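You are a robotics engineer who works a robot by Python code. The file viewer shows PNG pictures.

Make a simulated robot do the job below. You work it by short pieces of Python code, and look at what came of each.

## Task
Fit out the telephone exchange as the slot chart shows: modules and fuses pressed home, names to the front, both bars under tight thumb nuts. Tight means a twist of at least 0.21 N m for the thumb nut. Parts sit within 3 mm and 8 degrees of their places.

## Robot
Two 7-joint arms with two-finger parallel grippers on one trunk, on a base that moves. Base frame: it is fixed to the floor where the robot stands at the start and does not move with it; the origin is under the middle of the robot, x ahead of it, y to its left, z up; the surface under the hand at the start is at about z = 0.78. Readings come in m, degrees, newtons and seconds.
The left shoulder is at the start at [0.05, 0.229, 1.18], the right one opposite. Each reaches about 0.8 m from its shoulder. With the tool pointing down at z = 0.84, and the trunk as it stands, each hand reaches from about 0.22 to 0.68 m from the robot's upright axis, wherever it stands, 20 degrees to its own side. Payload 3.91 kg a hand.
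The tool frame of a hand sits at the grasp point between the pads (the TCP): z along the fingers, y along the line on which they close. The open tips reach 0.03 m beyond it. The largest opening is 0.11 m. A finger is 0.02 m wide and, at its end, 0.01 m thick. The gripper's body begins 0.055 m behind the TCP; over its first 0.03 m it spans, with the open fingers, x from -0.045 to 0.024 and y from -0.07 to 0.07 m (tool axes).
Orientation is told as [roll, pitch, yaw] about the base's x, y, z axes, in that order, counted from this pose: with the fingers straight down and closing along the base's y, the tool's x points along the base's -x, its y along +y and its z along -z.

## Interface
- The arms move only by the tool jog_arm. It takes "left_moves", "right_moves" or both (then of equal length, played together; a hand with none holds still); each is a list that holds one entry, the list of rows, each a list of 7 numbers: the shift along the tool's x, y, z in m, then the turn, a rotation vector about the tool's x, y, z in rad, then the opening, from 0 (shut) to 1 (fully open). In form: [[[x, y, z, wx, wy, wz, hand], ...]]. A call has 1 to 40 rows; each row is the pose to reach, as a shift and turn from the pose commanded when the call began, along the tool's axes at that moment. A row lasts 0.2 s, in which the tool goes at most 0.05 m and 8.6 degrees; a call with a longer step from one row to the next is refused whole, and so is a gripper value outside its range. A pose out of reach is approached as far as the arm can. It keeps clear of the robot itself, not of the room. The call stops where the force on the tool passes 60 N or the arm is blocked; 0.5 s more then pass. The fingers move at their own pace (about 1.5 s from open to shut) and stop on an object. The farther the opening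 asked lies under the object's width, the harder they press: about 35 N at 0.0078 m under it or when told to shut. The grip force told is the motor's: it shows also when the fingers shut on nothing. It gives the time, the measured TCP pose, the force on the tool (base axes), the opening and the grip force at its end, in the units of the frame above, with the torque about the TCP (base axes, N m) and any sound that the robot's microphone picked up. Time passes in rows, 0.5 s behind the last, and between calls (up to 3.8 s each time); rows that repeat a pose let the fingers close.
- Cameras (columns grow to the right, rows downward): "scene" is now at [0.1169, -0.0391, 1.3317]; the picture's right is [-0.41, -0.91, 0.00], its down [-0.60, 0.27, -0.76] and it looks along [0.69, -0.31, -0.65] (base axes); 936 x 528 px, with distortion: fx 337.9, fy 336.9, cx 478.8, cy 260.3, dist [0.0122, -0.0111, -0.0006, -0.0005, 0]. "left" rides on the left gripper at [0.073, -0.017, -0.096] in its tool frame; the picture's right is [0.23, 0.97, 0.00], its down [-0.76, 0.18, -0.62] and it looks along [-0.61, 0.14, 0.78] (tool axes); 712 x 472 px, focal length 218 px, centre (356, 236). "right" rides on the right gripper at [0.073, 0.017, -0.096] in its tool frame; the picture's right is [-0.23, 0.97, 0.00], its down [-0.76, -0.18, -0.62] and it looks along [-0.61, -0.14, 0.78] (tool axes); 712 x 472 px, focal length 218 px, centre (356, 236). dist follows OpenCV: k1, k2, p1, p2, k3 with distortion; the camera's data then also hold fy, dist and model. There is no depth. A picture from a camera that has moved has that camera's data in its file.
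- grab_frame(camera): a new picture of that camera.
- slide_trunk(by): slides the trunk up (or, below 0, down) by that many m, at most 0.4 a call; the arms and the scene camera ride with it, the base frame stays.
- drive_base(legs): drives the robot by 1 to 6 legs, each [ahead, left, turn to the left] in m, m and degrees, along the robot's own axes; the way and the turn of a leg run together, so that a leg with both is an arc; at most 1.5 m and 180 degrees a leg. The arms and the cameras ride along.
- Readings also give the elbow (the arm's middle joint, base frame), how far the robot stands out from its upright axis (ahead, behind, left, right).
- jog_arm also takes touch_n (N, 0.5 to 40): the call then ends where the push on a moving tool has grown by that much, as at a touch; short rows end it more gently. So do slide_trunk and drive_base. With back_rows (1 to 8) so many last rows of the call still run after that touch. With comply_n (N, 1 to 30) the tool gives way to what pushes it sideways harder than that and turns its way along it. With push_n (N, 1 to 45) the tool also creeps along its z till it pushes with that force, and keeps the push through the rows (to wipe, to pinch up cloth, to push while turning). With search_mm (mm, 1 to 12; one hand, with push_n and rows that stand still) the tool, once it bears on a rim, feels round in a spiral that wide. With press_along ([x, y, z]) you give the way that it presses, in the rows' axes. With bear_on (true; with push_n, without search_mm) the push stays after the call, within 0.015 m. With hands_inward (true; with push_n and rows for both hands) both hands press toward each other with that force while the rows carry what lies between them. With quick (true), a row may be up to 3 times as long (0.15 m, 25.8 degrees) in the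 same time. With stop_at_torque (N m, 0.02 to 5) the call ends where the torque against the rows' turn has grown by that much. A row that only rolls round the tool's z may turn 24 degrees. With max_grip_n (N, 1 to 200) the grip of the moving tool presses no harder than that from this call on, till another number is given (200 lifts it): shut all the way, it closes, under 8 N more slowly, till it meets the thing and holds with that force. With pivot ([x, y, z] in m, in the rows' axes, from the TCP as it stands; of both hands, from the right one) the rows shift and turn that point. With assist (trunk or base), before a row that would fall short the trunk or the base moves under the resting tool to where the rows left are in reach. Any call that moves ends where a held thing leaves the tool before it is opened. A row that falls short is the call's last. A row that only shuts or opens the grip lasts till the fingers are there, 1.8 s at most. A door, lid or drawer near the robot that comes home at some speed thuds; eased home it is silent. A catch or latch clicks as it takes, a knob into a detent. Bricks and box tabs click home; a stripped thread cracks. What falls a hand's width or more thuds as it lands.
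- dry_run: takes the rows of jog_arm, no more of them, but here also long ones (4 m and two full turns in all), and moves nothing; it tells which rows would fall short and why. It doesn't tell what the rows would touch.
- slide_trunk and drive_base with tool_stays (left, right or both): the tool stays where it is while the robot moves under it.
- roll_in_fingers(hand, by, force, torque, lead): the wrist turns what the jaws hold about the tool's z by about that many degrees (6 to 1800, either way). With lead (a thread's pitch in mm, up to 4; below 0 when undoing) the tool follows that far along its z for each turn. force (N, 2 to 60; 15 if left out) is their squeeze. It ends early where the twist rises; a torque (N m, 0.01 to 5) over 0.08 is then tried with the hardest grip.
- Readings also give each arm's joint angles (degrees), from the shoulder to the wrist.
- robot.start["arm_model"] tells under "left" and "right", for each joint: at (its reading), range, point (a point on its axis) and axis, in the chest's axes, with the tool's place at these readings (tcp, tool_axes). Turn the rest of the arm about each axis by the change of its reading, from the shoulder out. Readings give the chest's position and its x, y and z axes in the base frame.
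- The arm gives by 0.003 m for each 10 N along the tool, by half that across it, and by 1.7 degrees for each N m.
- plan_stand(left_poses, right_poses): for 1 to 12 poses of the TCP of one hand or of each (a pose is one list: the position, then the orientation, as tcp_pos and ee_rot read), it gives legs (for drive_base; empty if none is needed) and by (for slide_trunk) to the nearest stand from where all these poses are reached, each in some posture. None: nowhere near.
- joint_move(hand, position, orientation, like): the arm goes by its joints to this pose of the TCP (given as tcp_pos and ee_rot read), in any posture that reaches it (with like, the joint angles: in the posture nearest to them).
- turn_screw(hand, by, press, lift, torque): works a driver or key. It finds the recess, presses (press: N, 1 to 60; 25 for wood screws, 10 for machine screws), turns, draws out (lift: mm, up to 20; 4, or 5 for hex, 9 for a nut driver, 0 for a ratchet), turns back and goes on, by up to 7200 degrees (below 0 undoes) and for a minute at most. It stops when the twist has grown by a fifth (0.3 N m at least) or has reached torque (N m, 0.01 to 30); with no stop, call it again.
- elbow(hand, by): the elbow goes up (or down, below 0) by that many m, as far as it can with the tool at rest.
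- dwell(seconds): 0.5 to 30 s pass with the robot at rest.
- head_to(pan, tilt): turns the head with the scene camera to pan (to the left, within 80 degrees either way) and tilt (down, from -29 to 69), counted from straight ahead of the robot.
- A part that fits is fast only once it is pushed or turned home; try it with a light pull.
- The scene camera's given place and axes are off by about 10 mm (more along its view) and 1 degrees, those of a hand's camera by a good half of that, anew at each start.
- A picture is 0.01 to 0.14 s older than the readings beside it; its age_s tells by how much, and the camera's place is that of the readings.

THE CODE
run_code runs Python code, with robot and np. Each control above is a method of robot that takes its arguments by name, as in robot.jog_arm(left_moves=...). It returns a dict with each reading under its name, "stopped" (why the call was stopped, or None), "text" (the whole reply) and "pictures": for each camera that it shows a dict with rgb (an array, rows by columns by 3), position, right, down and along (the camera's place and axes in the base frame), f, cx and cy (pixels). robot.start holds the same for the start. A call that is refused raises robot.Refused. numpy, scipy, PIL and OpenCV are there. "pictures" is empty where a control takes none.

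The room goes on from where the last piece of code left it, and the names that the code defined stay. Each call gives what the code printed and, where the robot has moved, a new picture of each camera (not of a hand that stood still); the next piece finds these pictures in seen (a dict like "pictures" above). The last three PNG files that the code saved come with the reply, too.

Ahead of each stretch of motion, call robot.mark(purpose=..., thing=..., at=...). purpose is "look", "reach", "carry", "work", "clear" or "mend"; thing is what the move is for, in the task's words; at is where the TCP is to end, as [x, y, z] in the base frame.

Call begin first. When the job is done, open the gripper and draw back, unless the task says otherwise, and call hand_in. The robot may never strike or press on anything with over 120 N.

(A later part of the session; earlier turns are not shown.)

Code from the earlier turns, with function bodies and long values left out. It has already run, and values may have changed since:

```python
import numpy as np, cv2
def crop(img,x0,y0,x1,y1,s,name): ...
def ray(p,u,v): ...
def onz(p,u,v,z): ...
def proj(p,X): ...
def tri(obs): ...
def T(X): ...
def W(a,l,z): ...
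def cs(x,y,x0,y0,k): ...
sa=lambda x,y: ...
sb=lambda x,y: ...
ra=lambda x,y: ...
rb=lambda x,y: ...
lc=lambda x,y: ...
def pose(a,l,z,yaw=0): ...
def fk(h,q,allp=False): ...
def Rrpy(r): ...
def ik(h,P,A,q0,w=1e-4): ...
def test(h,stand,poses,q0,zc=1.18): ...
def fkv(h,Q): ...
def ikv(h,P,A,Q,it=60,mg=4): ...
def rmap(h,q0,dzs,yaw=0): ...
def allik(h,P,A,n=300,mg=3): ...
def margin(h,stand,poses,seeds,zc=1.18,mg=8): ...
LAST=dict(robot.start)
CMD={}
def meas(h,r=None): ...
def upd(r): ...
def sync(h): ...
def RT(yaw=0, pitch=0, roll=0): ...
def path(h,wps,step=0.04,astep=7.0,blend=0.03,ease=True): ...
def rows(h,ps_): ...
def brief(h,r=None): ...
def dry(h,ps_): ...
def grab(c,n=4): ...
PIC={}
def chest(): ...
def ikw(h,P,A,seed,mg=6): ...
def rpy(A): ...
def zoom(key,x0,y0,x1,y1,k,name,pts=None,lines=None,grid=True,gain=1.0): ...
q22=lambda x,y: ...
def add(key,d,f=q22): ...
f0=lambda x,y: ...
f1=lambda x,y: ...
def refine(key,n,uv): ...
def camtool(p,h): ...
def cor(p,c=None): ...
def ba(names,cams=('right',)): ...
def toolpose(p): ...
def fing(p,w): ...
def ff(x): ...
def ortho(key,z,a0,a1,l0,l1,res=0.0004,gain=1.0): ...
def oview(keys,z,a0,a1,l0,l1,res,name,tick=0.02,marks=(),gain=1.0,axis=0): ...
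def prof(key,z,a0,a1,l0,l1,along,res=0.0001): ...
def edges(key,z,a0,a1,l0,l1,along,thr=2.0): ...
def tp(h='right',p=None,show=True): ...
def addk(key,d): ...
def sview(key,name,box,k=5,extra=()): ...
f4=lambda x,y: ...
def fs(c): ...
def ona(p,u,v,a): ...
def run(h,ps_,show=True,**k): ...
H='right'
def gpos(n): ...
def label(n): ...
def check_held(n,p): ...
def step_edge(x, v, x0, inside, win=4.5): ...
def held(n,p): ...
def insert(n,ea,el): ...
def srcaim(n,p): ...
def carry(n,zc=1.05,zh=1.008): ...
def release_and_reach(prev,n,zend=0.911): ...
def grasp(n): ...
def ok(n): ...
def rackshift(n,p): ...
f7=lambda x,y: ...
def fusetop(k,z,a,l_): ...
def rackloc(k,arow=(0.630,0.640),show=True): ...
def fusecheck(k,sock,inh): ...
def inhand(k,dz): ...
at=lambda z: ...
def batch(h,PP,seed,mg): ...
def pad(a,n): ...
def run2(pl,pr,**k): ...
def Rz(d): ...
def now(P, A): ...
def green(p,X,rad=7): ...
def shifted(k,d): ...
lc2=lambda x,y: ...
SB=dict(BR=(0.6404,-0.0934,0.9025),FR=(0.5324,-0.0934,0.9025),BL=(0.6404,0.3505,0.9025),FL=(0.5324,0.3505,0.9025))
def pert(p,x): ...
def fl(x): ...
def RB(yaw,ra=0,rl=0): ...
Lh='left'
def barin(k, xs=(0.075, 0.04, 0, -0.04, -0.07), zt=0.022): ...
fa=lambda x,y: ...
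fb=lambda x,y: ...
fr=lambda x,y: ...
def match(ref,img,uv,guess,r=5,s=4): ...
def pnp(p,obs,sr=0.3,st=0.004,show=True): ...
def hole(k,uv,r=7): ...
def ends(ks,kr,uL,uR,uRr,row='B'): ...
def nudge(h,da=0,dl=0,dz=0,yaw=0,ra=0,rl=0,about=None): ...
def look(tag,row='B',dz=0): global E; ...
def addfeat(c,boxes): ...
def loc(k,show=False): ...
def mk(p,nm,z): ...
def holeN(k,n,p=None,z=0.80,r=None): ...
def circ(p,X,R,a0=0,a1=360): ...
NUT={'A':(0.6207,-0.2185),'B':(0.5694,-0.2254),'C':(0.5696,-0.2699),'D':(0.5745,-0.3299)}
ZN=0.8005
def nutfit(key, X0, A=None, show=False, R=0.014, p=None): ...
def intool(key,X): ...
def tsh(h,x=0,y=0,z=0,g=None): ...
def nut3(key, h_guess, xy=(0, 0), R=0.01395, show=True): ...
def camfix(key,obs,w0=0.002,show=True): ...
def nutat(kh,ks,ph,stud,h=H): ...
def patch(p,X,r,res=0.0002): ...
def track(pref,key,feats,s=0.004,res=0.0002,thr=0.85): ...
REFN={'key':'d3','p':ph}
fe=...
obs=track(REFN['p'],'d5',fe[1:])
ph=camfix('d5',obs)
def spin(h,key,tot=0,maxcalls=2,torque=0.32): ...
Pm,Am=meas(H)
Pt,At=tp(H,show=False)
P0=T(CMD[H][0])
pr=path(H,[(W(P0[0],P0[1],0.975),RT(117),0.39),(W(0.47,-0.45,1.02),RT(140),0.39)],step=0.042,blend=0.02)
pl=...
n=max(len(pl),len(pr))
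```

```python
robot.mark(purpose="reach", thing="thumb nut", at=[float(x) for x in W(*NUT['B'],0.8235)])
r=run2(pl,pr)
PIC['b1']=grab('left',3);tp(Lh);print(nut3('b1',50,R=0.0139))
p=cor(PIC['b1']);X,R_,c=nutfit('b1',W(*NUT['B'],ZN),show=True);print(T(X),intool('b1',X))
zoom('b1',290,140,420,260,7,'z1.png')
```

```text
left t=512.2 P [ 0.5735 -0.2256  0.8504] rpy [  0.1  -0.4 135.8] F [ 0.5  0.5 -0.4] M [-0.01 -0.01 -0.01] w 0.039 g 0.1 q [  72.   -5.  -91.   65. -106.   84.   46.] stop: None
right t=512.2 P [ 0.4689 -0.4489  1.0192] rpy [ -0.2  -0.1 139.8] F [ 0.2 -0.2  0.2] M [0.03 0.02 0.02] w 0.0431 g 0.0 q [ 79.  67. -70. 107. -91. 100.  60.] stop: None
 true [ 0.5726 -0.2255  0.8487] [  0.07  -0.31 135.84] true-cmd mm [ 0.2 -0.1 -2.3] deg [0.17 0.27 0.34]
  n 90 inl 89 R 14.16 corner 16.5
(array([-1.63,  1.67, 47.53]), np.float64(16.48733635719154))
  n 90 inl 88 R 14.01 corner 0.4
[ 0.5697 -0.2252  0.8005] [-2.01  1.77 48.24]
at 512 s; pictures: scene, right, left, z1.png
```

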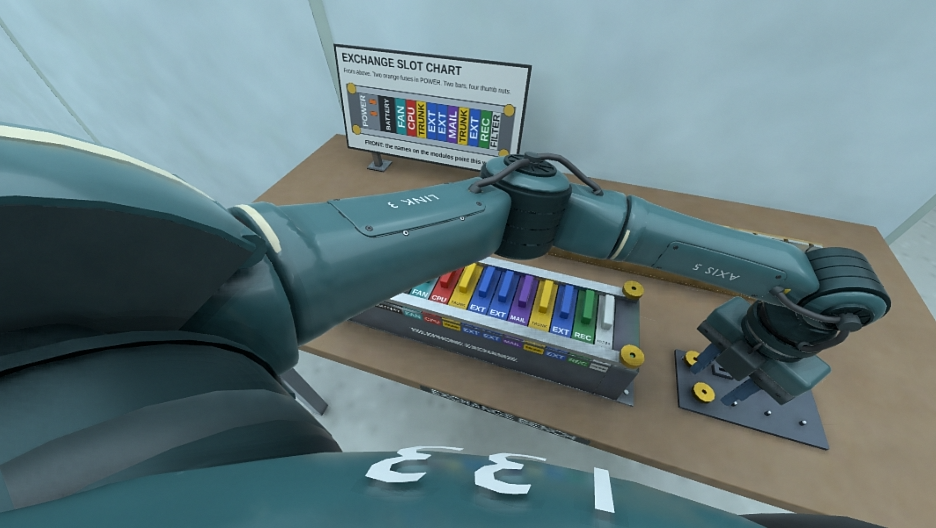

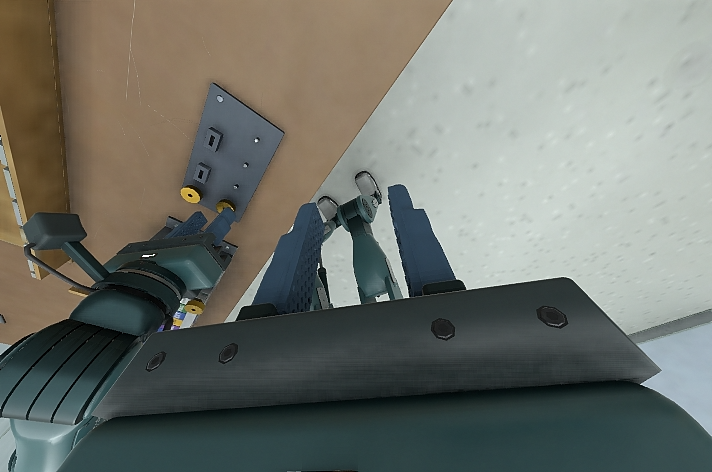

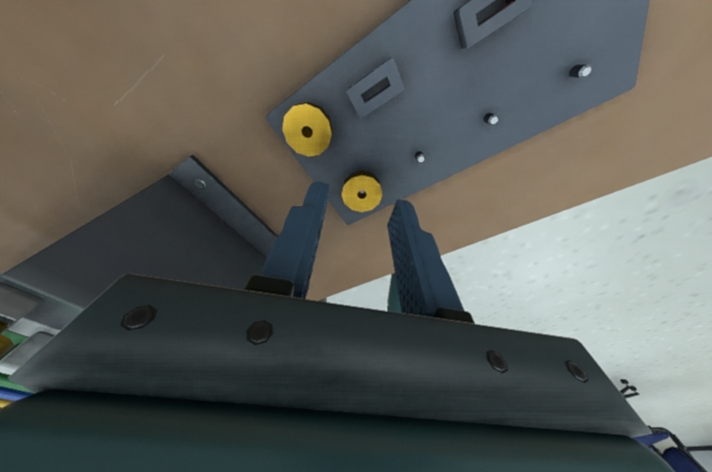

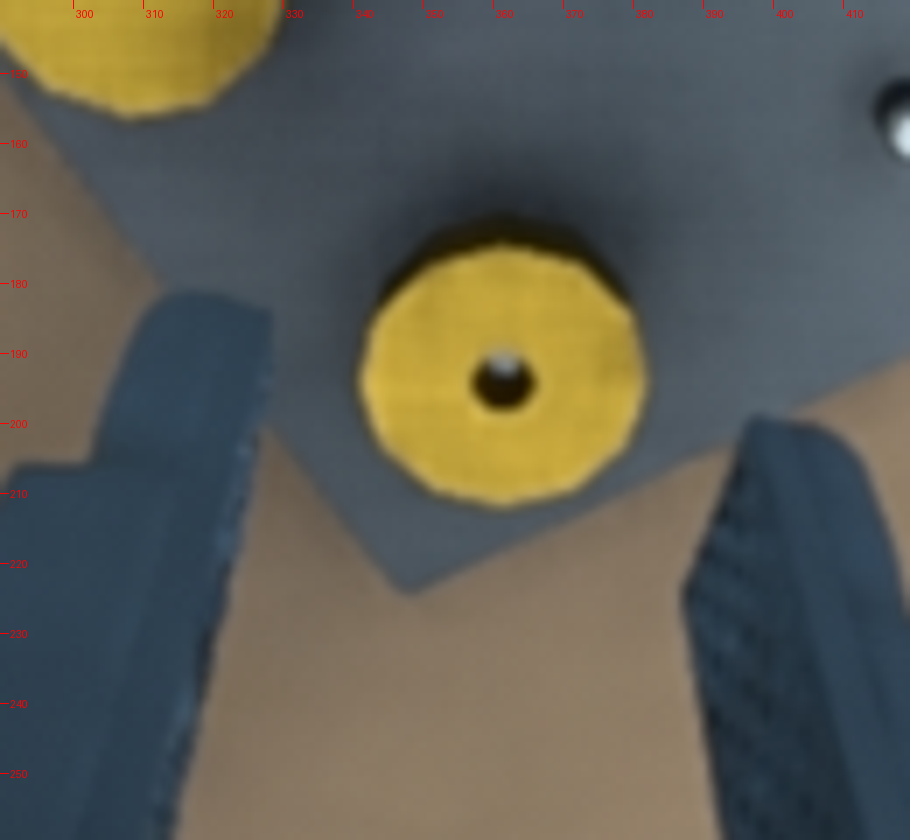

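```python
r=run(Lh,[tsh(Lh,-1.2,1.1,12),tsh(Lh,-1.8,1.6,21,0.34),tsh(Lh,-1.8,1.6,25.6,0.31),tsh(Lh,-1.8,1.6,25.6,0.30),tsh(Lh,-1.8,1.6,25.6,0.0)])
assert 0.022<r['left_width']<0.029
PIC['b2']=grab('left',3);n_,c=nut3('b2',23,R=0.014);print(n_,c)
assert n_[2]<26 and abs(n_[0])<3
P0=T(CMD[Lh][0])
robot.mark(purpose="carry", thing="thumb nut", at=[float(x) for x in W(0.6404,0.3505,0.933)])
ps=[tsh(Lh,0,0,-5),tsh(Lh,0,0,-14)];c0=list(CMD[Lh]);CMD[Lh]=list(ps[-1])
ps+=path(Lh,[(W(P0[0],P0[1],0.90),RT(137),0),(W(0.578,-0.17,0.985),RT(142),0),(W(0.634,0.29,0.985),RT(176),0),(W(0.6425,0.3505,0.973),RT(180),0)],step=0.042,blend=[0.03,0.04,0.03]);CMD[Lh]=c0
d=dry(Lh,ps);assert 'every row' in d['text']
r=run(Lh,ps)
PIC['b3']=grab('left',3);PIC['sb3']=grab('scene',5);tp(Lh);print(nut3('b3',23,R=0.014))
print({k:v for k,v in r.items() if 'allow' in k})
zoom('b3',290,140,420,310,7,'z1.png')
```

```text
left t=514.0 P [ 0.5712 -0.2247  0.8244] rpy [  0.3  -0.4 135.8] F [-0.6 -0.7 -0.7] M [-0.06  0.07  0.  ] w 0.0269 g 34.7 q [  70.   -6.  -92.   63. -107.   81.   45.] stop: None
   {'left_mean force': [-0.88, -0.44, 0.08], 'right_mean force': [0.23, 0.29, 0.04]}
  n 77 inl 68 R 13.90 corner 15.6
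[ 0.   -0.24 23.79] 15.623733886183118
every row is in reach
left t=518.5 P [0.6435 0.3501 0.9752] rpy [  -0.4   -0.1 -179.8] F [-0.  -0.2  0.3] M [-0.03 -0.01  0.  ] w 0.0269 g 35.3 q [ 72.  95. -74. 112. -90.  88.  36.] stop: None
 true [0.6423 0.3502 0.9736] [  -0.55   -0.08 -179.69] true-cmd mm [-0.2 -0.3  0.6] deg [0.55 0.08 0.31]
  n 74 inl 72 R 13.87 corner 15.1
(array([-0.24, -0.14, 24.  ]), np.float64(15.127899501295783))
{"left joints allow a turn about the tool's z of": [200.0, -130.0]}
at 519 s; pictures: scene, left, z1.png
```

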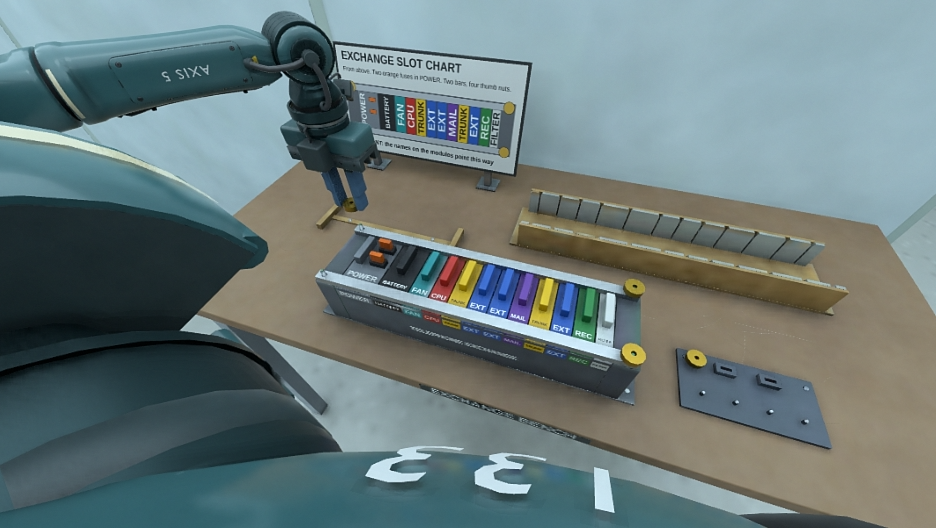

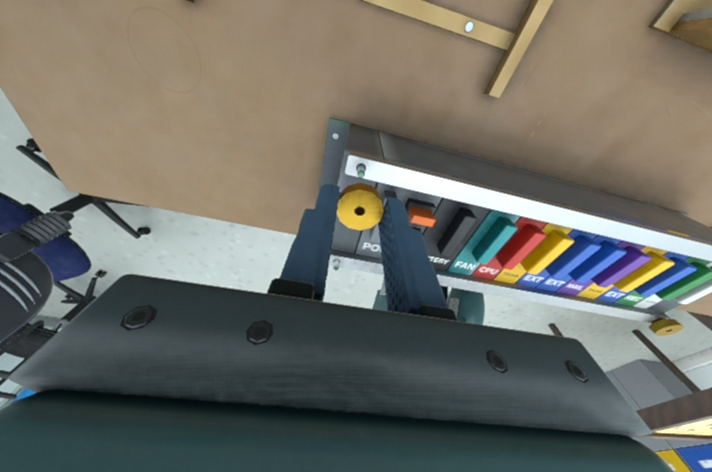

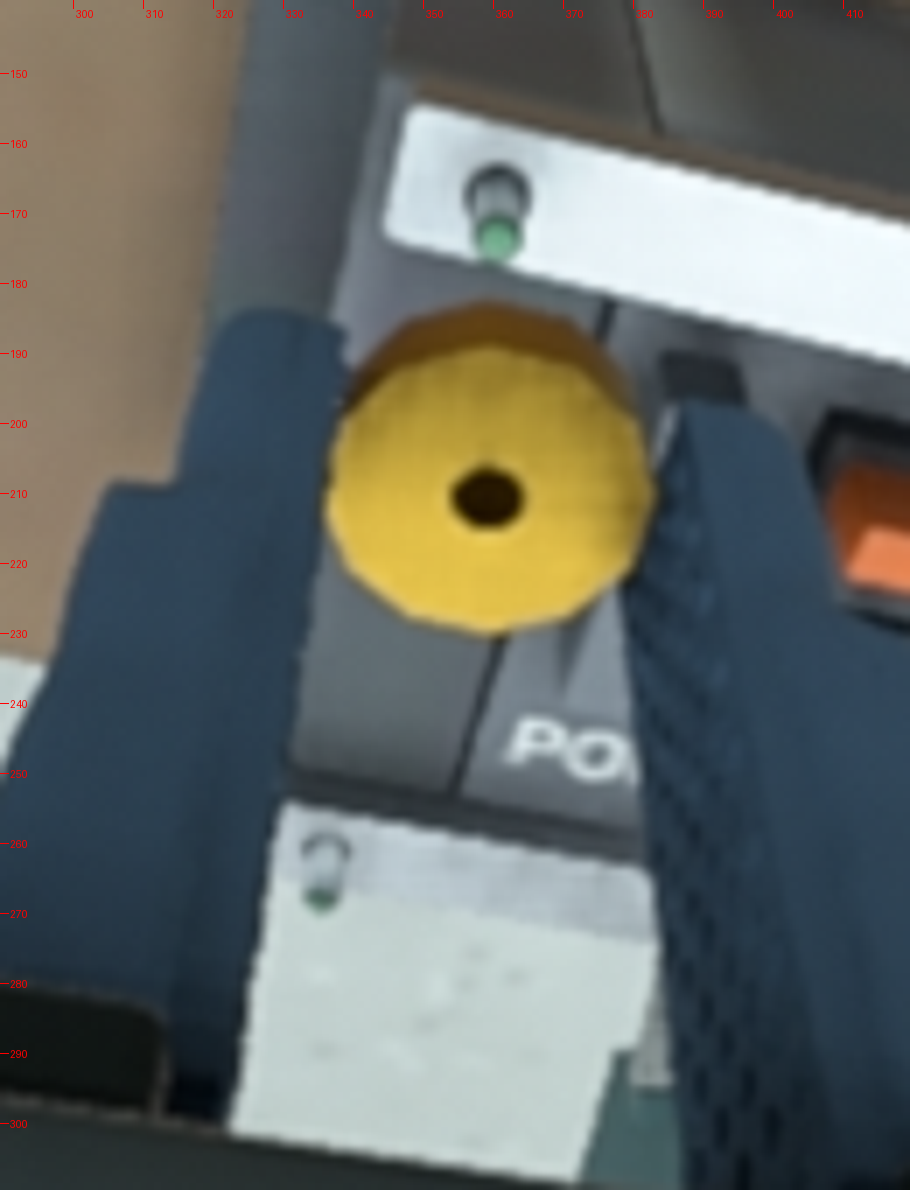

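```python
def nutat(kh,ks,ph,stud,R=0.0139):
    P_,A_=toolpose(PIC[kh]);p0=cor(PIC[kh]);X,R_,c=nutfit(kh,P_+A_@[0,0,0.0235],A=A_);uv=proj(p0,X)[0]
    Xs=ph['position']+(X-p0['position'])*R/R_
    print('  nut top - stud top mm: by size',np.round((T(Xs)-SB[stud])*1000,1))
    try:
        ps_=loc(ks);us=proj(ps_,Xs)[0]
        for _ in range(2): us=hole(ks,us,3)
        Xt,e=tri([(ph,*uv),(ps_,*us)])
        print('   by two views',np.round((T(Xt)-SB[stud])*1000,1),'miss',np.round(e[0]*2000,1),'in tool',intool(kh,Xt-ph['position']+p0['position']),np.round(us,1))
    except Exception as e: print('  no second view',e)
p=cor(PIC['b3']);gB=green(p,W(*SB['BL']));gF=green(p,W(*SB['FL']));print(gB,gF)
ph=camfix('b3',[(SB['BL'],gB),(SB['FL'],gF)],w0=0.002)
nutat('b3','sb3',ph,'BL',R=0.01395)
REFN={'key':'b3','p':ph}
for uv in ((347.8,154),(343.8,173.2)): print(T(onz(ph,*uv,0.8905)))
zoom('sb3',330,190,380,240,16,'z3.png',gain=1.5)
```

```text
[360.7041 173.8081] [335.2301 268.9285]
  cam shift [-3.7 -0.   1.1] res px [-0.   0.1  0.  -0. ]
  nut top - stud top mm: by size [-1.9  0.1 48.6]
   by two views [-2.6  0.7 48.3] miss 1.6 in tool [-0.76 -0.79 23.96] [350.5 202.2]
[0.6484 0.3627 0.8905]
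[0.6327 0.3626 0.8905]
at 519 s; pictures: z3.png
```

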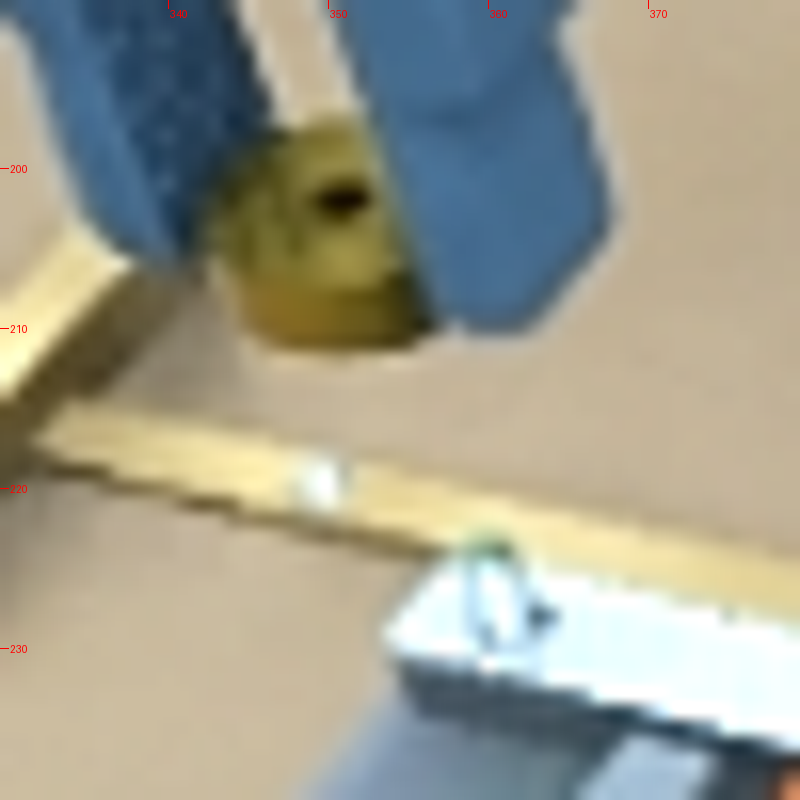

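```python
r=run(Lh,[nudge(Lh,da=0.0013,dz=-0.013,ra=-0.3),nudge(Lh,da=0.0019,dl=-0.0002,dz=-0.025,ra=-0.4),nudge(Lh,da=0.0019,dl=-0.0002,dz=-0.030,ra=-0.4)])
PIC['b4']=grab('left',3);PIC['sb4']=grab('scene',5);tp(Lh)
fe=[((0.649,0.3635,0.8905),0.003),((0.553,0.326,0.8805),0.007),((0.553,0.192,0.8805),0.010),((0.553,0.16,0.8805),0.010),((0.553,0.096,0.8805),0.010)]
obs=track(REFN['p'],'b4',fe,s=0.007);g_=green(cor(PIC['b4']),W(*SB['FL']))
if g_ is not None: obs.append((SB['FL'],g_))
ph=camfix('b4',obs,w0=0.003);nutat('b4','sb4',ph,'BL',R=0.01395)
zoom('b4',290,140,420,310,7,'z1.png')
```

```text
left t=519.4 P [0.6452 0.3503 0.9455] rpy [   0.     0.  -179.9] F [ 0.3 -0.2 -0.9] M [0.   0.   0.01] w 0.0269 g 34.9 q [ 69.  94. -76. 111. -91.  82.  35.] stop: None
 true [0.6439 0.3503 0.9448] [   0.      0.04 -179.83] true-cmd mm [-0.5  0.   1.8] deg [ 0.4  -0.04  0.17]
   feat [0.649 0.364 0.89 ] [ 3.6 -0.2] 0.93 True
   feat [0.553 0.326 0.88 ] [3.6 0.6] 0.99 True
   feat [0.553 0.192 0.88 ] [2.6 0.6] 0.93 True
   feat [0.553 0.16  0.88 ] [2.6 0.8] 0.91 True
   feat [0.553 0.096 0.88 ] [2.6 0.6] 0.97 True
  cam shift [-2.8 -0.1  0.6] res px [-0.7  0.6  0.2  0.1  0.2 -0.5  0.4 -0.5  0.1 -0.5  0.1  0.4]
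  nut top - stud top mm: by size [ 1.  -0.1 19.7]
   by two views [-0.1  0.3 18.6] miss 1.5 in tool [-0.82 -0.69 24.23] [356.8 215.6]
at 519 s; pictures: scene, left, z1.png
```

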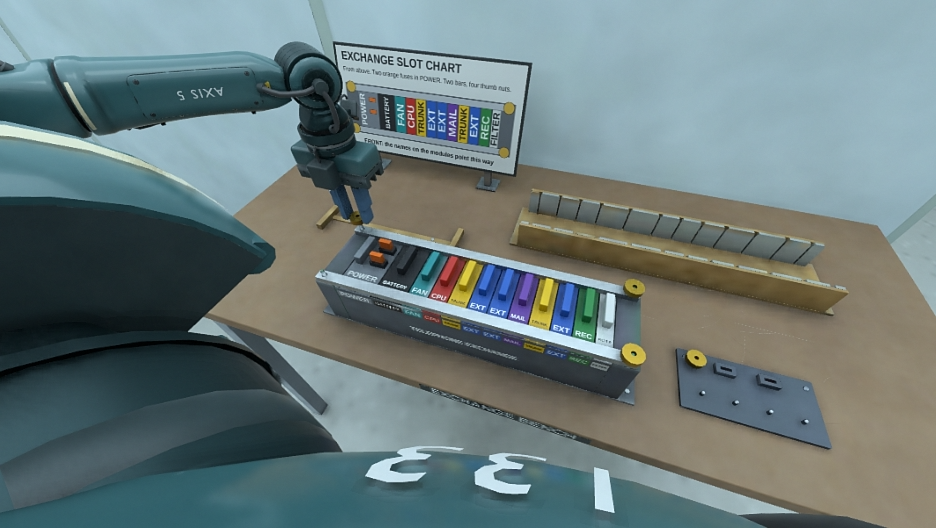

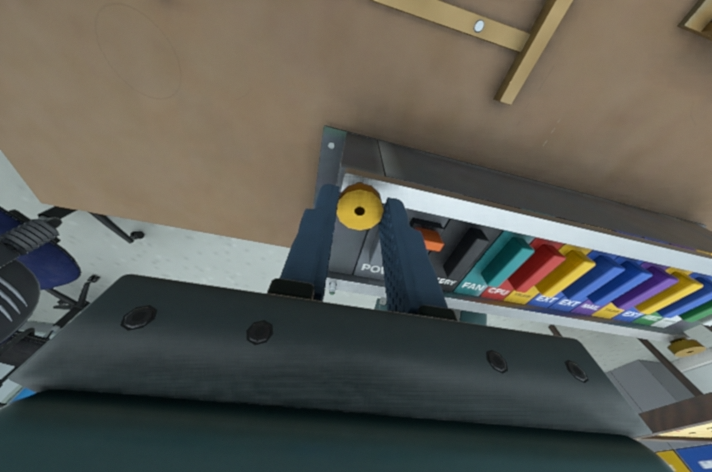

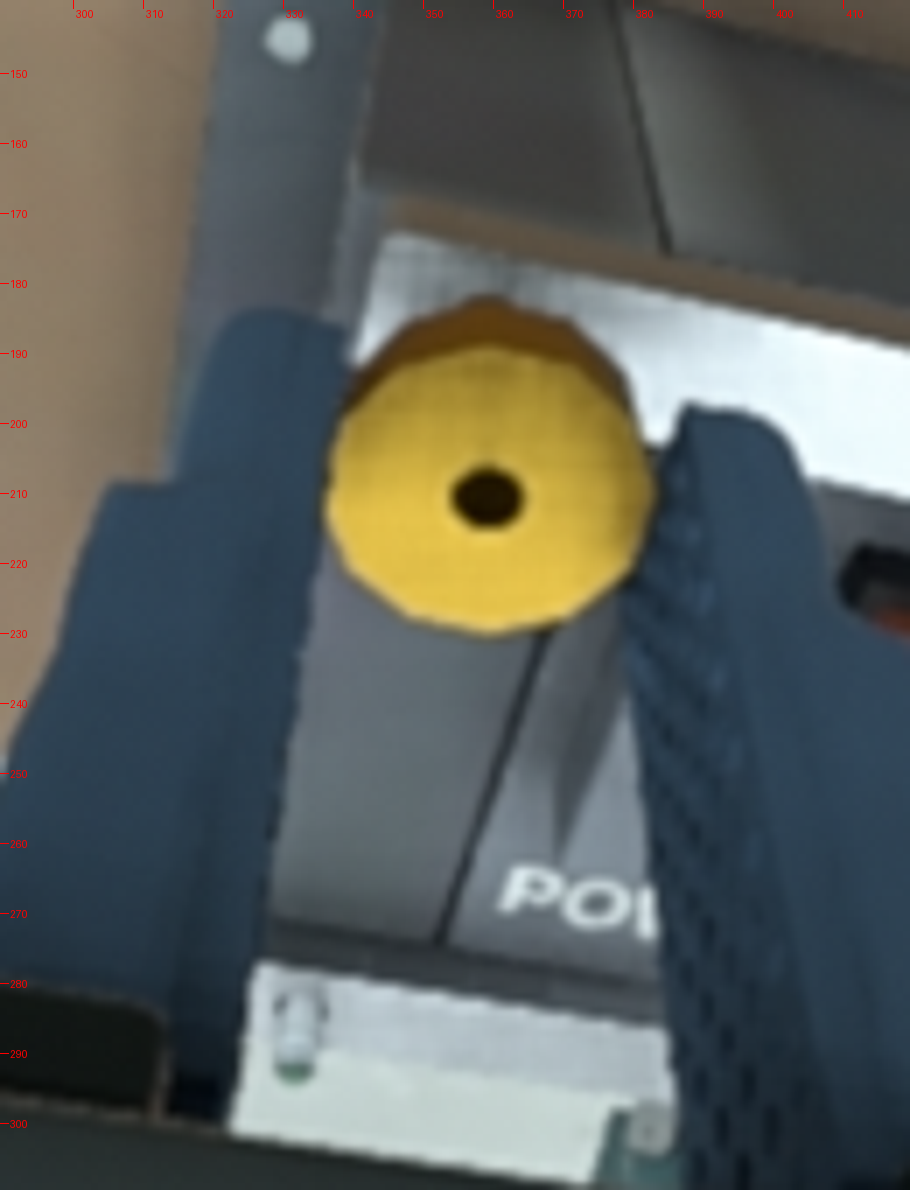

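```python
r=run(Lh,[nudge(Lh,da=-0.0003,dz=-d_) for d_ in (0.003,0.006,0.009,0.012,0.014,0.016)],touch_n=3)
PIC['b5']=grab('left',3);PIC['sb5']=grab('scene',5);tp(Lh)
obs=track(REFN['p'],'b5',fe[1:],s=0.007)
ph=camfix('b5',obs,w0=0.003);nutat('b5','sb5',ph,'BL',R=0.01395);print(nut3('b5',23,R=0.01395))
```

```text
left t=520.6 P [0.6442 0.3506 0.9418] rpy [   0.     0.1 -179.9] F [ 0.4  0.3 -0.2] M [-0.01  0.01  0.  ] w 0.0269 g 35.3 q [ 68.  94. -77. 111. -92.  81.  36.] stop: stopped in row 4 (left hand): the force on the tool changed by as much as was asked; the commanded pose now lies on the row's line, as far along as the tool got
   {'stopped in row 4 (left hand)': "the force on the tool changed by as much as was asked; the commanded pose now lies on the row's line, as far along as the tool got"}
 true [0.6425 0.3488 0.9405] [   0.03    0.05 -179.82] true-cmd mm [-1.7 -1.5  0.2] deg [ 0.37 -0.05  0.18]
   feat [0.553 0.326 0.88 ] [ 2.8 -0.2] 0.99 True
   feat [0.553 0.192 0.88 ] [ 1.8 -0.8] 0.92 True
   feat [0.553 0.16  0.88 ] [ 1.8 -0.8] 0.9 True
   feat [0.553 0.096 0.88 ] [ 2.  -1.4] 0.97 True
  cam shift [-2.6  0.1 -0.5] res px [-0.1  0.5  0.1 -0.2  0.2 -0.2 -0.2 -0.1]
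  nut top - stud top mm: by size [-0.2 -1.3 14.4]
   by two views [-1.4 -0.4 13.9] miss 2.6 in tool [-0.84 -1.18 23.66] [357.2 218.3]
  n 72 inl 65 R 13.95 corner 16.4
(array([ 0.44, -0.28, 22.99]), np.float64(16.36100415577287))
at 521 s; pictures: scene, left
```

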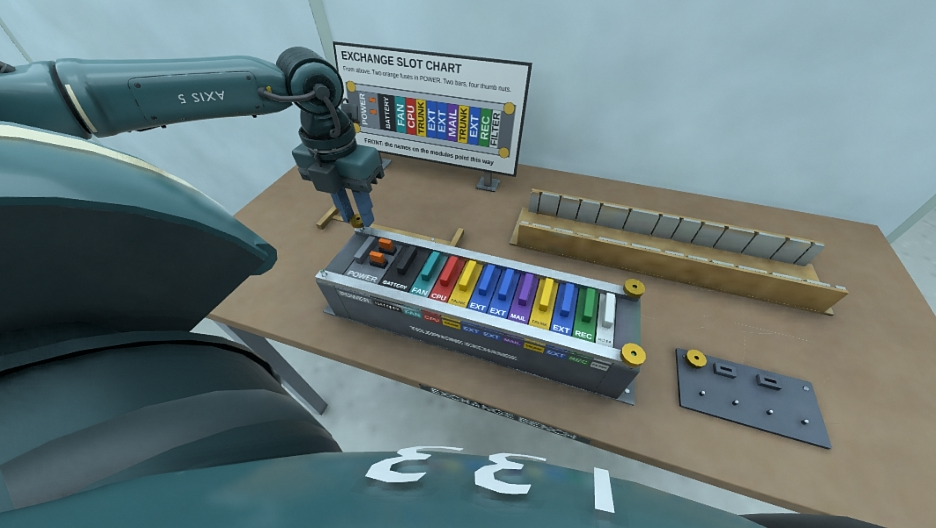

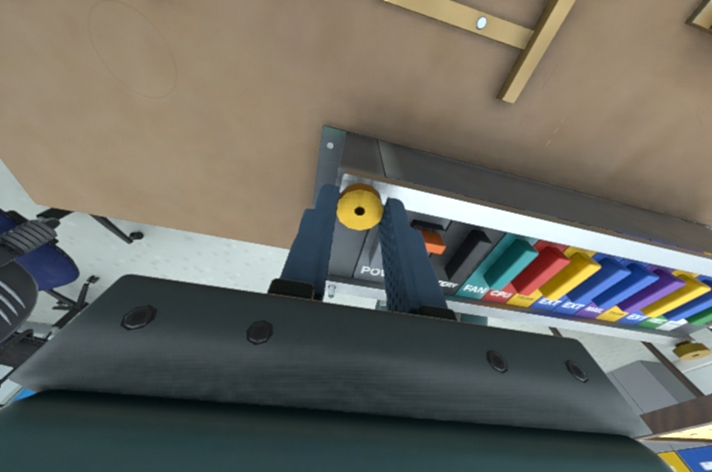

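```python
obs=track(REFN['p'],'b5',fe[:2],s=0.007);g_=green(cor(PIC['b5']),W(*SB['FL']));print(g_)
if g_ is not None: obs.append((SB['FL'],g_))
ph=camfix('b5',obs,w0=0.003);nutat('b5','sb5',ph,'BL',R=0.0140)
obs=track(REFN['p'],'b4',fe[:2],s=0.007);g_=green(cor(PIC['b4']),W(*SB['FL']));print(g_)
if g_ is not None: obs.append((SB['FL'],g_))
ph=camfix('b4',obs,w0=0.003);nutat('b4','sb4',ph,'BL',R=0.0140)
zoom('b5',310,150,410,310,7,'z1.png');zoom('sb5',335,200,380,245,18,'z3.png',gain=1.4)
```

```text
feat [0.649 0.364 0.89 ] [ 3.4 -0.6] 0.97 True
   feat [0.553 0.326 0.88 ] [ 2.8 -0.2] 0.99 True
[330.4278 296.6582]
  cam shift [-3.3  0.4 -0. ] res px [-0.3  0.1  0.4 -0.3  0.1  0.1]
  nut top - stud top mm: by size [-1.1 -1.  14.5]
   by two views [-1.9 -0.4 14.3] miss 1.9 in tool [-0.66 -0.89 23.74] [357.2 218.3]
   feat [0.649 0.364 0.89 ] [ 3.6 -0.2] 0.93 True
   feat [0.553 0.326 0.88 ] [3.6 0.6] 0.99 True
[331.5579 293.4491]
  cam shift [-3.2 -0.1  0.7] res px [-0.5  0.1  0.4 -0.2  0.3  0.1]
  nut top - stud top mm: by size [ 0.5 -0.1 19.4]
   by two views [-0.3  0.3 18.8] miss 1.2 in tool [-0.68 -0.59 24.15] [356.8 215.6]
at 521 s; pictures: z1.png, z3.png
```

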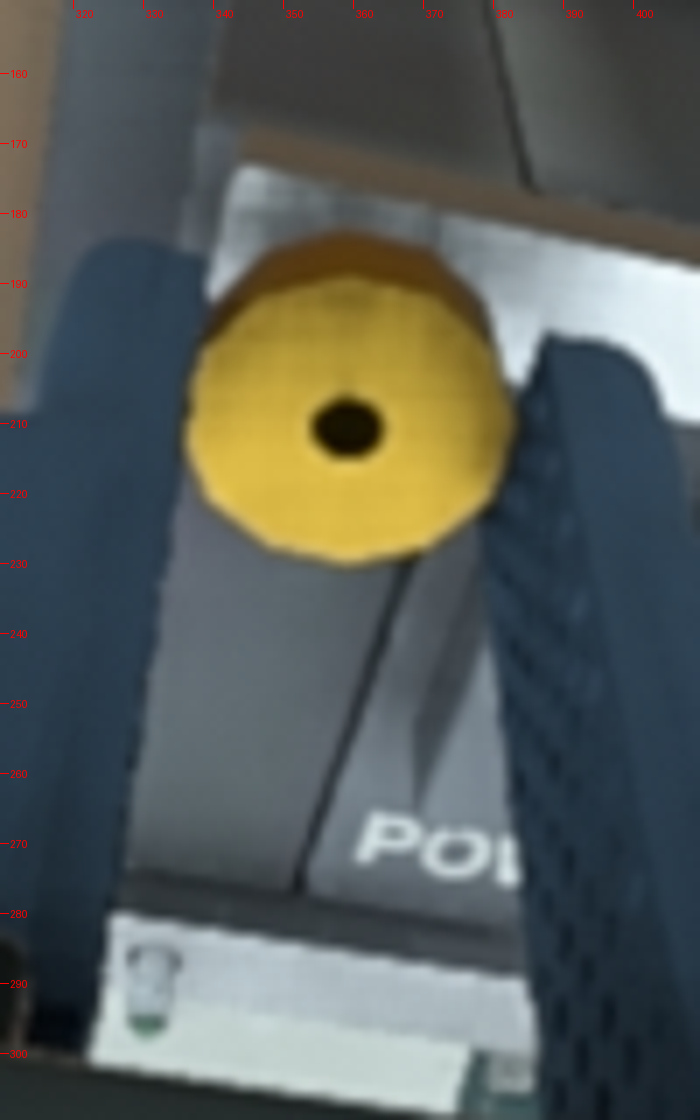

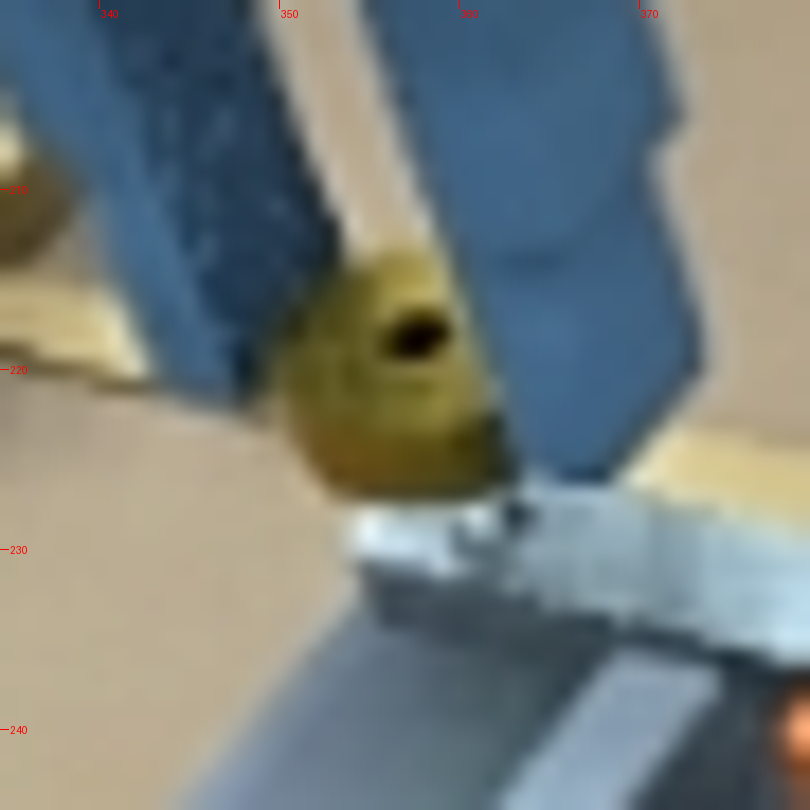

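```python
r=run(Lh,[nudge(Lh,da=0.0006,dl=0.0004,dz=0.001),nudge(Lh,da=0.0011,dl=0.0008,dz=0.001)]+[nudge(Lh,da=0.0011,dl=0.0008,dz=-d_) for d_ in (0.001,0.004,0.007,0.009,0.011)],touch_n=3)
PIC['b6']=grab('left',3);PIC['sb6']=grab('scene',5);tp(Lh)
obs=track(REFN['p'],'b6',fe[:3],s=0.007)
ph=camfix('b6',obs,w0=0.003);nutat('b6','sb6',ph,'BL',R=0.014);print(nut3('b6',23,R=0.014))
```

```text
left t=522.6 P [0.6454 0.3514 0.9339] rpy [   0.     0.1 -179.9] F [ 0.2 -0.   0.3] M [ 0.01 -0.02 -0.03] w 0.0269 g 34.8 q [ 67.  94. -77. 110. -92.  80.  35.] stop: stopped in row 7 (left hand): the force on the tool changed by as much as was asked; the commanded pose now lies on the row's line, as far along as the tool got
   {'stopped in row 7 (left hand)': "the force on the tool changed by as much as was asked; the commanded pose now lies on the row's line, as far along as the tool got"}
 true [0.6436 0.3504 0.9329] [   0.05    0.04 -179.74] true-cmd mm [-1.6 -0.7  0. ] deg [ 0.35 -0.04  0.26]
   feat [0.649 0.364 0.89 ] [ 3.2 -0.8] 0.73 False
   feat [0.553 0.326 0.88 ] [3.4 0.2] 0.99 True
   feat [0.553 0.192 0.88 ] [2.4 0.4] 0.89 True
  cam shift [-2.2  0.1  0.6] res px [-0.   0.3  0.  -0.3]
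  nut top - stud top mm: by size [1.3 0.3 7.5]
   by two views [0.1 0.9 6.6] miss 1.9 in tool [-0.95 -0.9  24.37] [358.4 221. ]
  n 90 inl 80 R 13.94 corner 16.3
(array([ 0.25, -0.3 , 23.43]), np.float64(16.31730017391933))
at 523 s; pictures: scene, left
```

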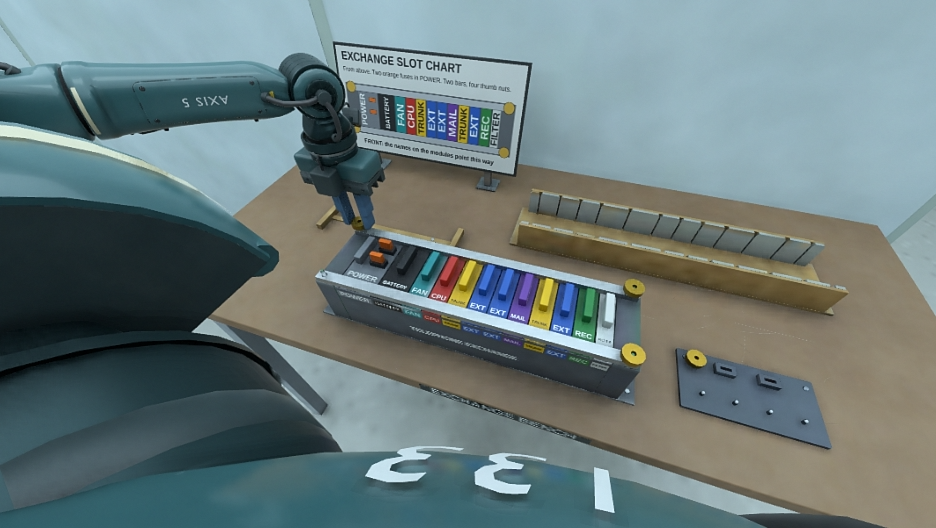

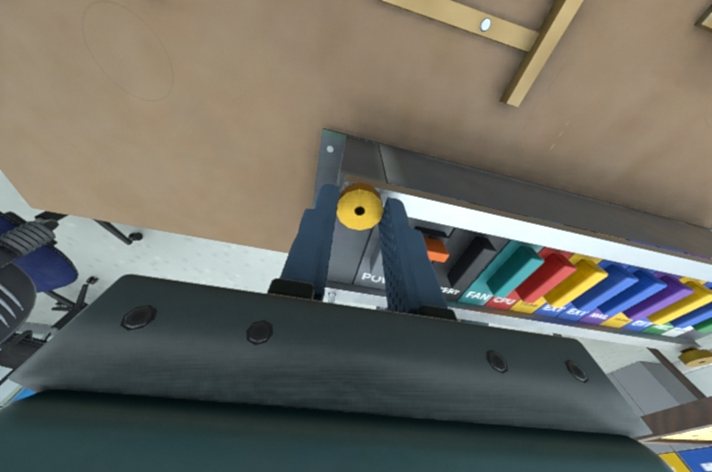

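```python
robot.mark(purpose="work", thing="thumb nut", at=[float(x) for x in W(0.6404,0.3505,0.929)])
def spin(h,key,tot=0,maxcalls=2,torque=0.32,lead=0.9,R=0.014):
    for i in range(maxcalls):
        r=upd(robot.roll_in_fingers(hand=h,by=1800 if i==0 and tot==0 else 1000,force=15,torque=torque,lead=lead))
        tot+=r.get('fingers rolled',0);brief(h);print('  ',{k:r[k] for k in r if k not in robot.start and 'force' not in k and 'allow' not in k},tot)
        PIC[key]=grab(h,3);P_,A_=tp(h,show=False);n_,c=nut3(key,23.5,R=R,show=False);print('   nut in tool',n_,'top z %.4f'%(P_[2]-n_[2]/1000))
        if r['stopped'] or n_[2]>26.5 or n_[2]<21: break
    return r
r=spin(Lh,'b7')
zoom('b7',290,150,420,280,7,'z1.png')
```

```text
left t=581.6 P [0.6444 0.3513 0.9289] rpy [ 0.1  0.4 -0.8] F [-0.3  0.1  0.8] M [-0.01 -0.03  0.01] w 0.0425 g 0.1 q [  22.   96.  -37.  110.  -89.   75. -146.] stop: None
   {'fingers rolled': 1080.0, 'strokes': 7} 1080.0
   nut in tool [ 0.18 -0.18 23.2 ] top z 0.9062
left t=633.2 P [0.6444 0.3513 0.9284] rpy [ -0.1  -0.6 107.9] F [-0.2 -0.8  0.5] M [-0.01  0.02  0.03] w 0.0429 g 0.0 q [ 15.  98. -31. 110. -88.  73. -36.] stop: the twist at the wrist rose to the torque asked for
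   {'fingers rolled': 425.0, 'strokes': 6} 1505.0
   nut in tool [ 0.41 -0.15 23.83] top z 0.9045
at 633 s; pictures: scene, left, z1.png
```

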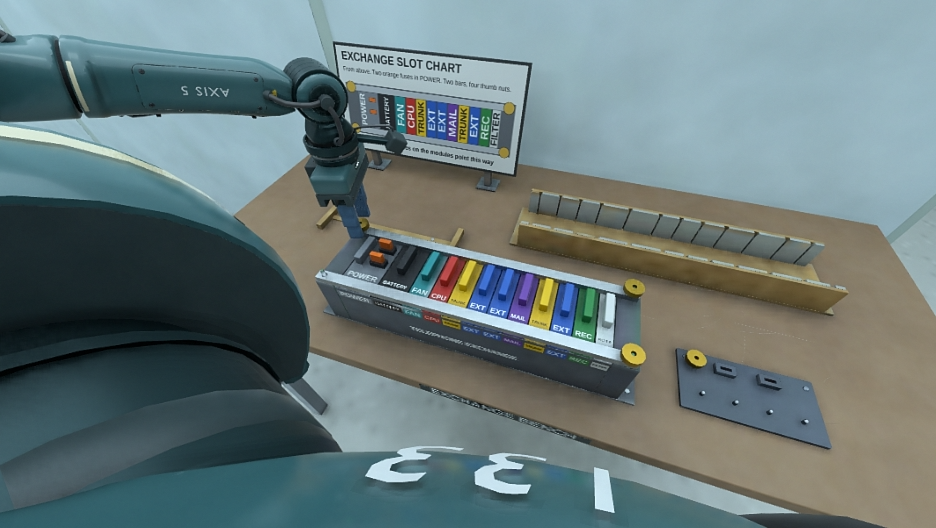

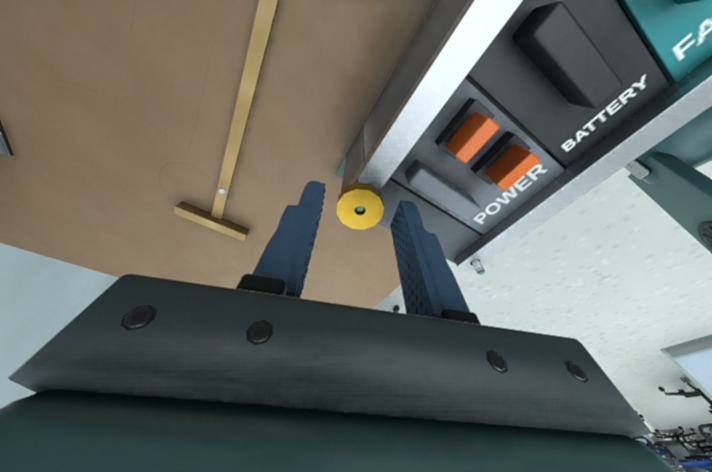

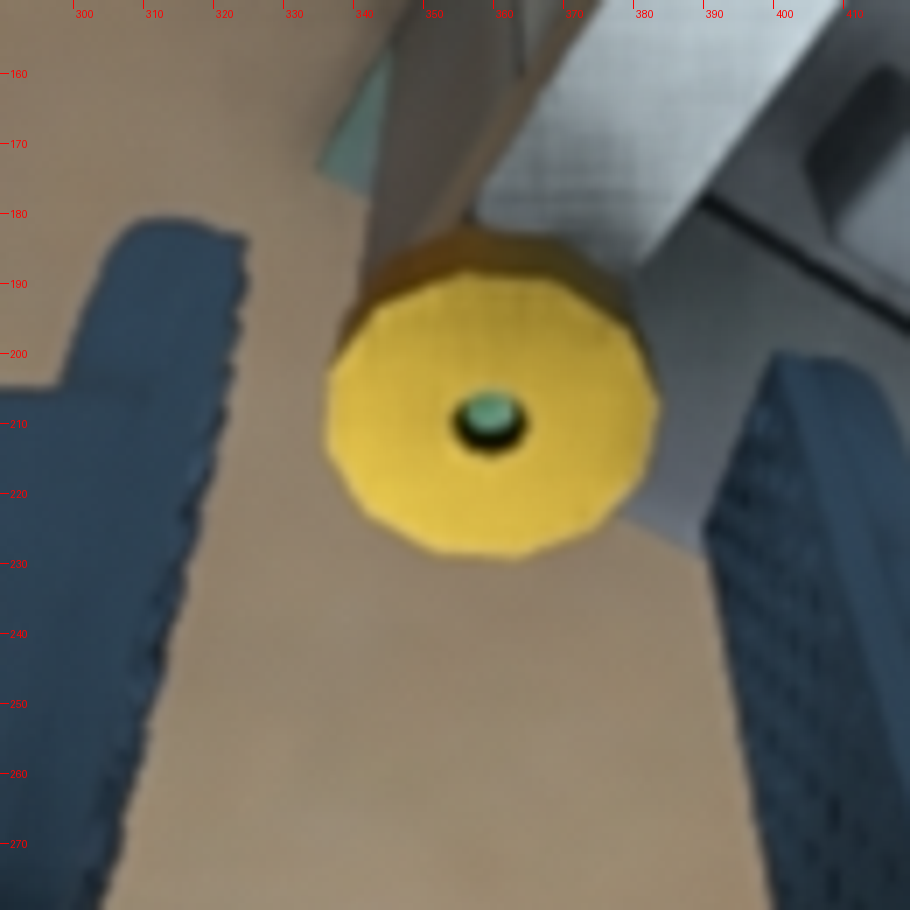

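```python
print(T(LAST['left_elbow']),LAST['left_joint angles'],T(LAST['chest position']))
Pm,Am=meas(Lh);Pt,At=tp(Lh,show=False);CMD[Lh]=[(Pm+Pt)/2,At,0.39]
P0=T(CMD[Lh][0]);print(P0)
pl=path(Lh,[(W(P0[0],P0[1],0.985),RT(109),0.39),(W(0.622,-0.16,0.99),RT(127),0.36),(W(0.621,-0.215,0.92),RT(129),0.36),(W(0.6212,-0.2185,0.852),RT(129.5),0.36)],step=0.042,blend=[0.02,0.05,0.025])
d=dry(Lh,pl);print(d.keys())
```

```text
[0.3993 0.5041 1.2052] [15.0, 97.9, -30.6, 110.3, -88.4, 73.4, -36.2] [0.171  0.0102 1.1701]
[0.6447 0.3511 0.9284]
every row is in reach
dict_keys(['stopped', 'text', 'every row is in reach', 'pictures'])
at 633 s; pictures: scene
```

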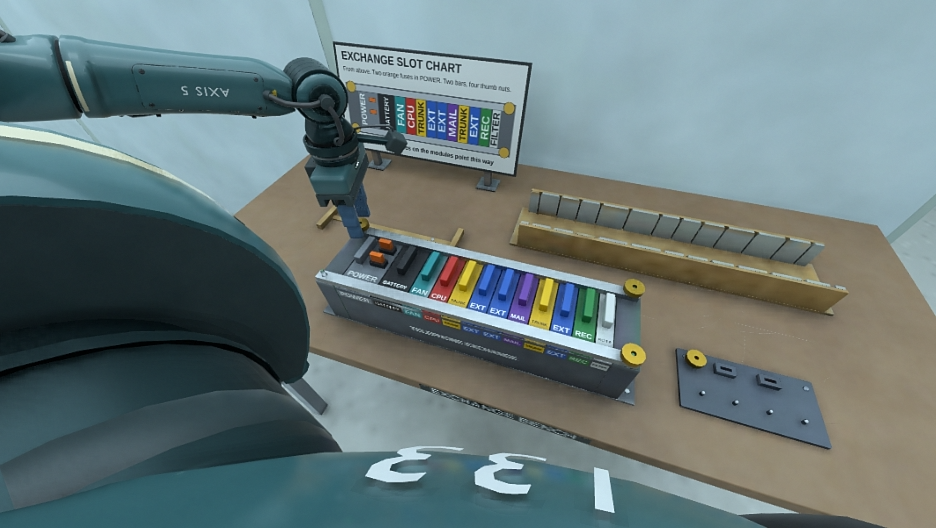

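```python
robot.mark(purpose="reach", thing="thumb nut", at=[float(x) for x in W(*NUT['A'],0.8235)])
r=run(Lh,pl)
PIC['a1']=grab('left',3);tp(Lh);print(nut3('a1',51,R=0.014))
X,R_,c=nutfit('a1',W(*NUT['A'],ZN),show=True);print(T(X),intool('a1',X))
zoom('a1',290,140,420,260,7,'z1.png')
```

```text
left t=637.5 P [ 0.621  -0.2174  0.8524] rpy [  0.   -0.3 129.2] F [-0.3  1.  -0.4] M [-0.02  0.02  0.  ] w 0.0407 g 0.1 q [  71.   -5.  -85.   57. -109.   86.   30.] stop: None
 true [ 0.6209 -0.217   0.8511] [  0.01  -0.32 129.26] true-cmd mm [-0.3  1.5 -0.9] deg [ 0.24  0.21 -0.24]
  n 90 inl 88 R 14.06 corner 15.5
(array([ 1.25, -0.38, 50.4 ]), np.float64(15.469626547473128))
  n 90 inl 89 R 14.05 corner 23.1
[ 0.6217 -0.2175  0.8005] [ 1.14 -0.33 50.6 ]
at 637 s; pictures: scene, left, z1.png
```

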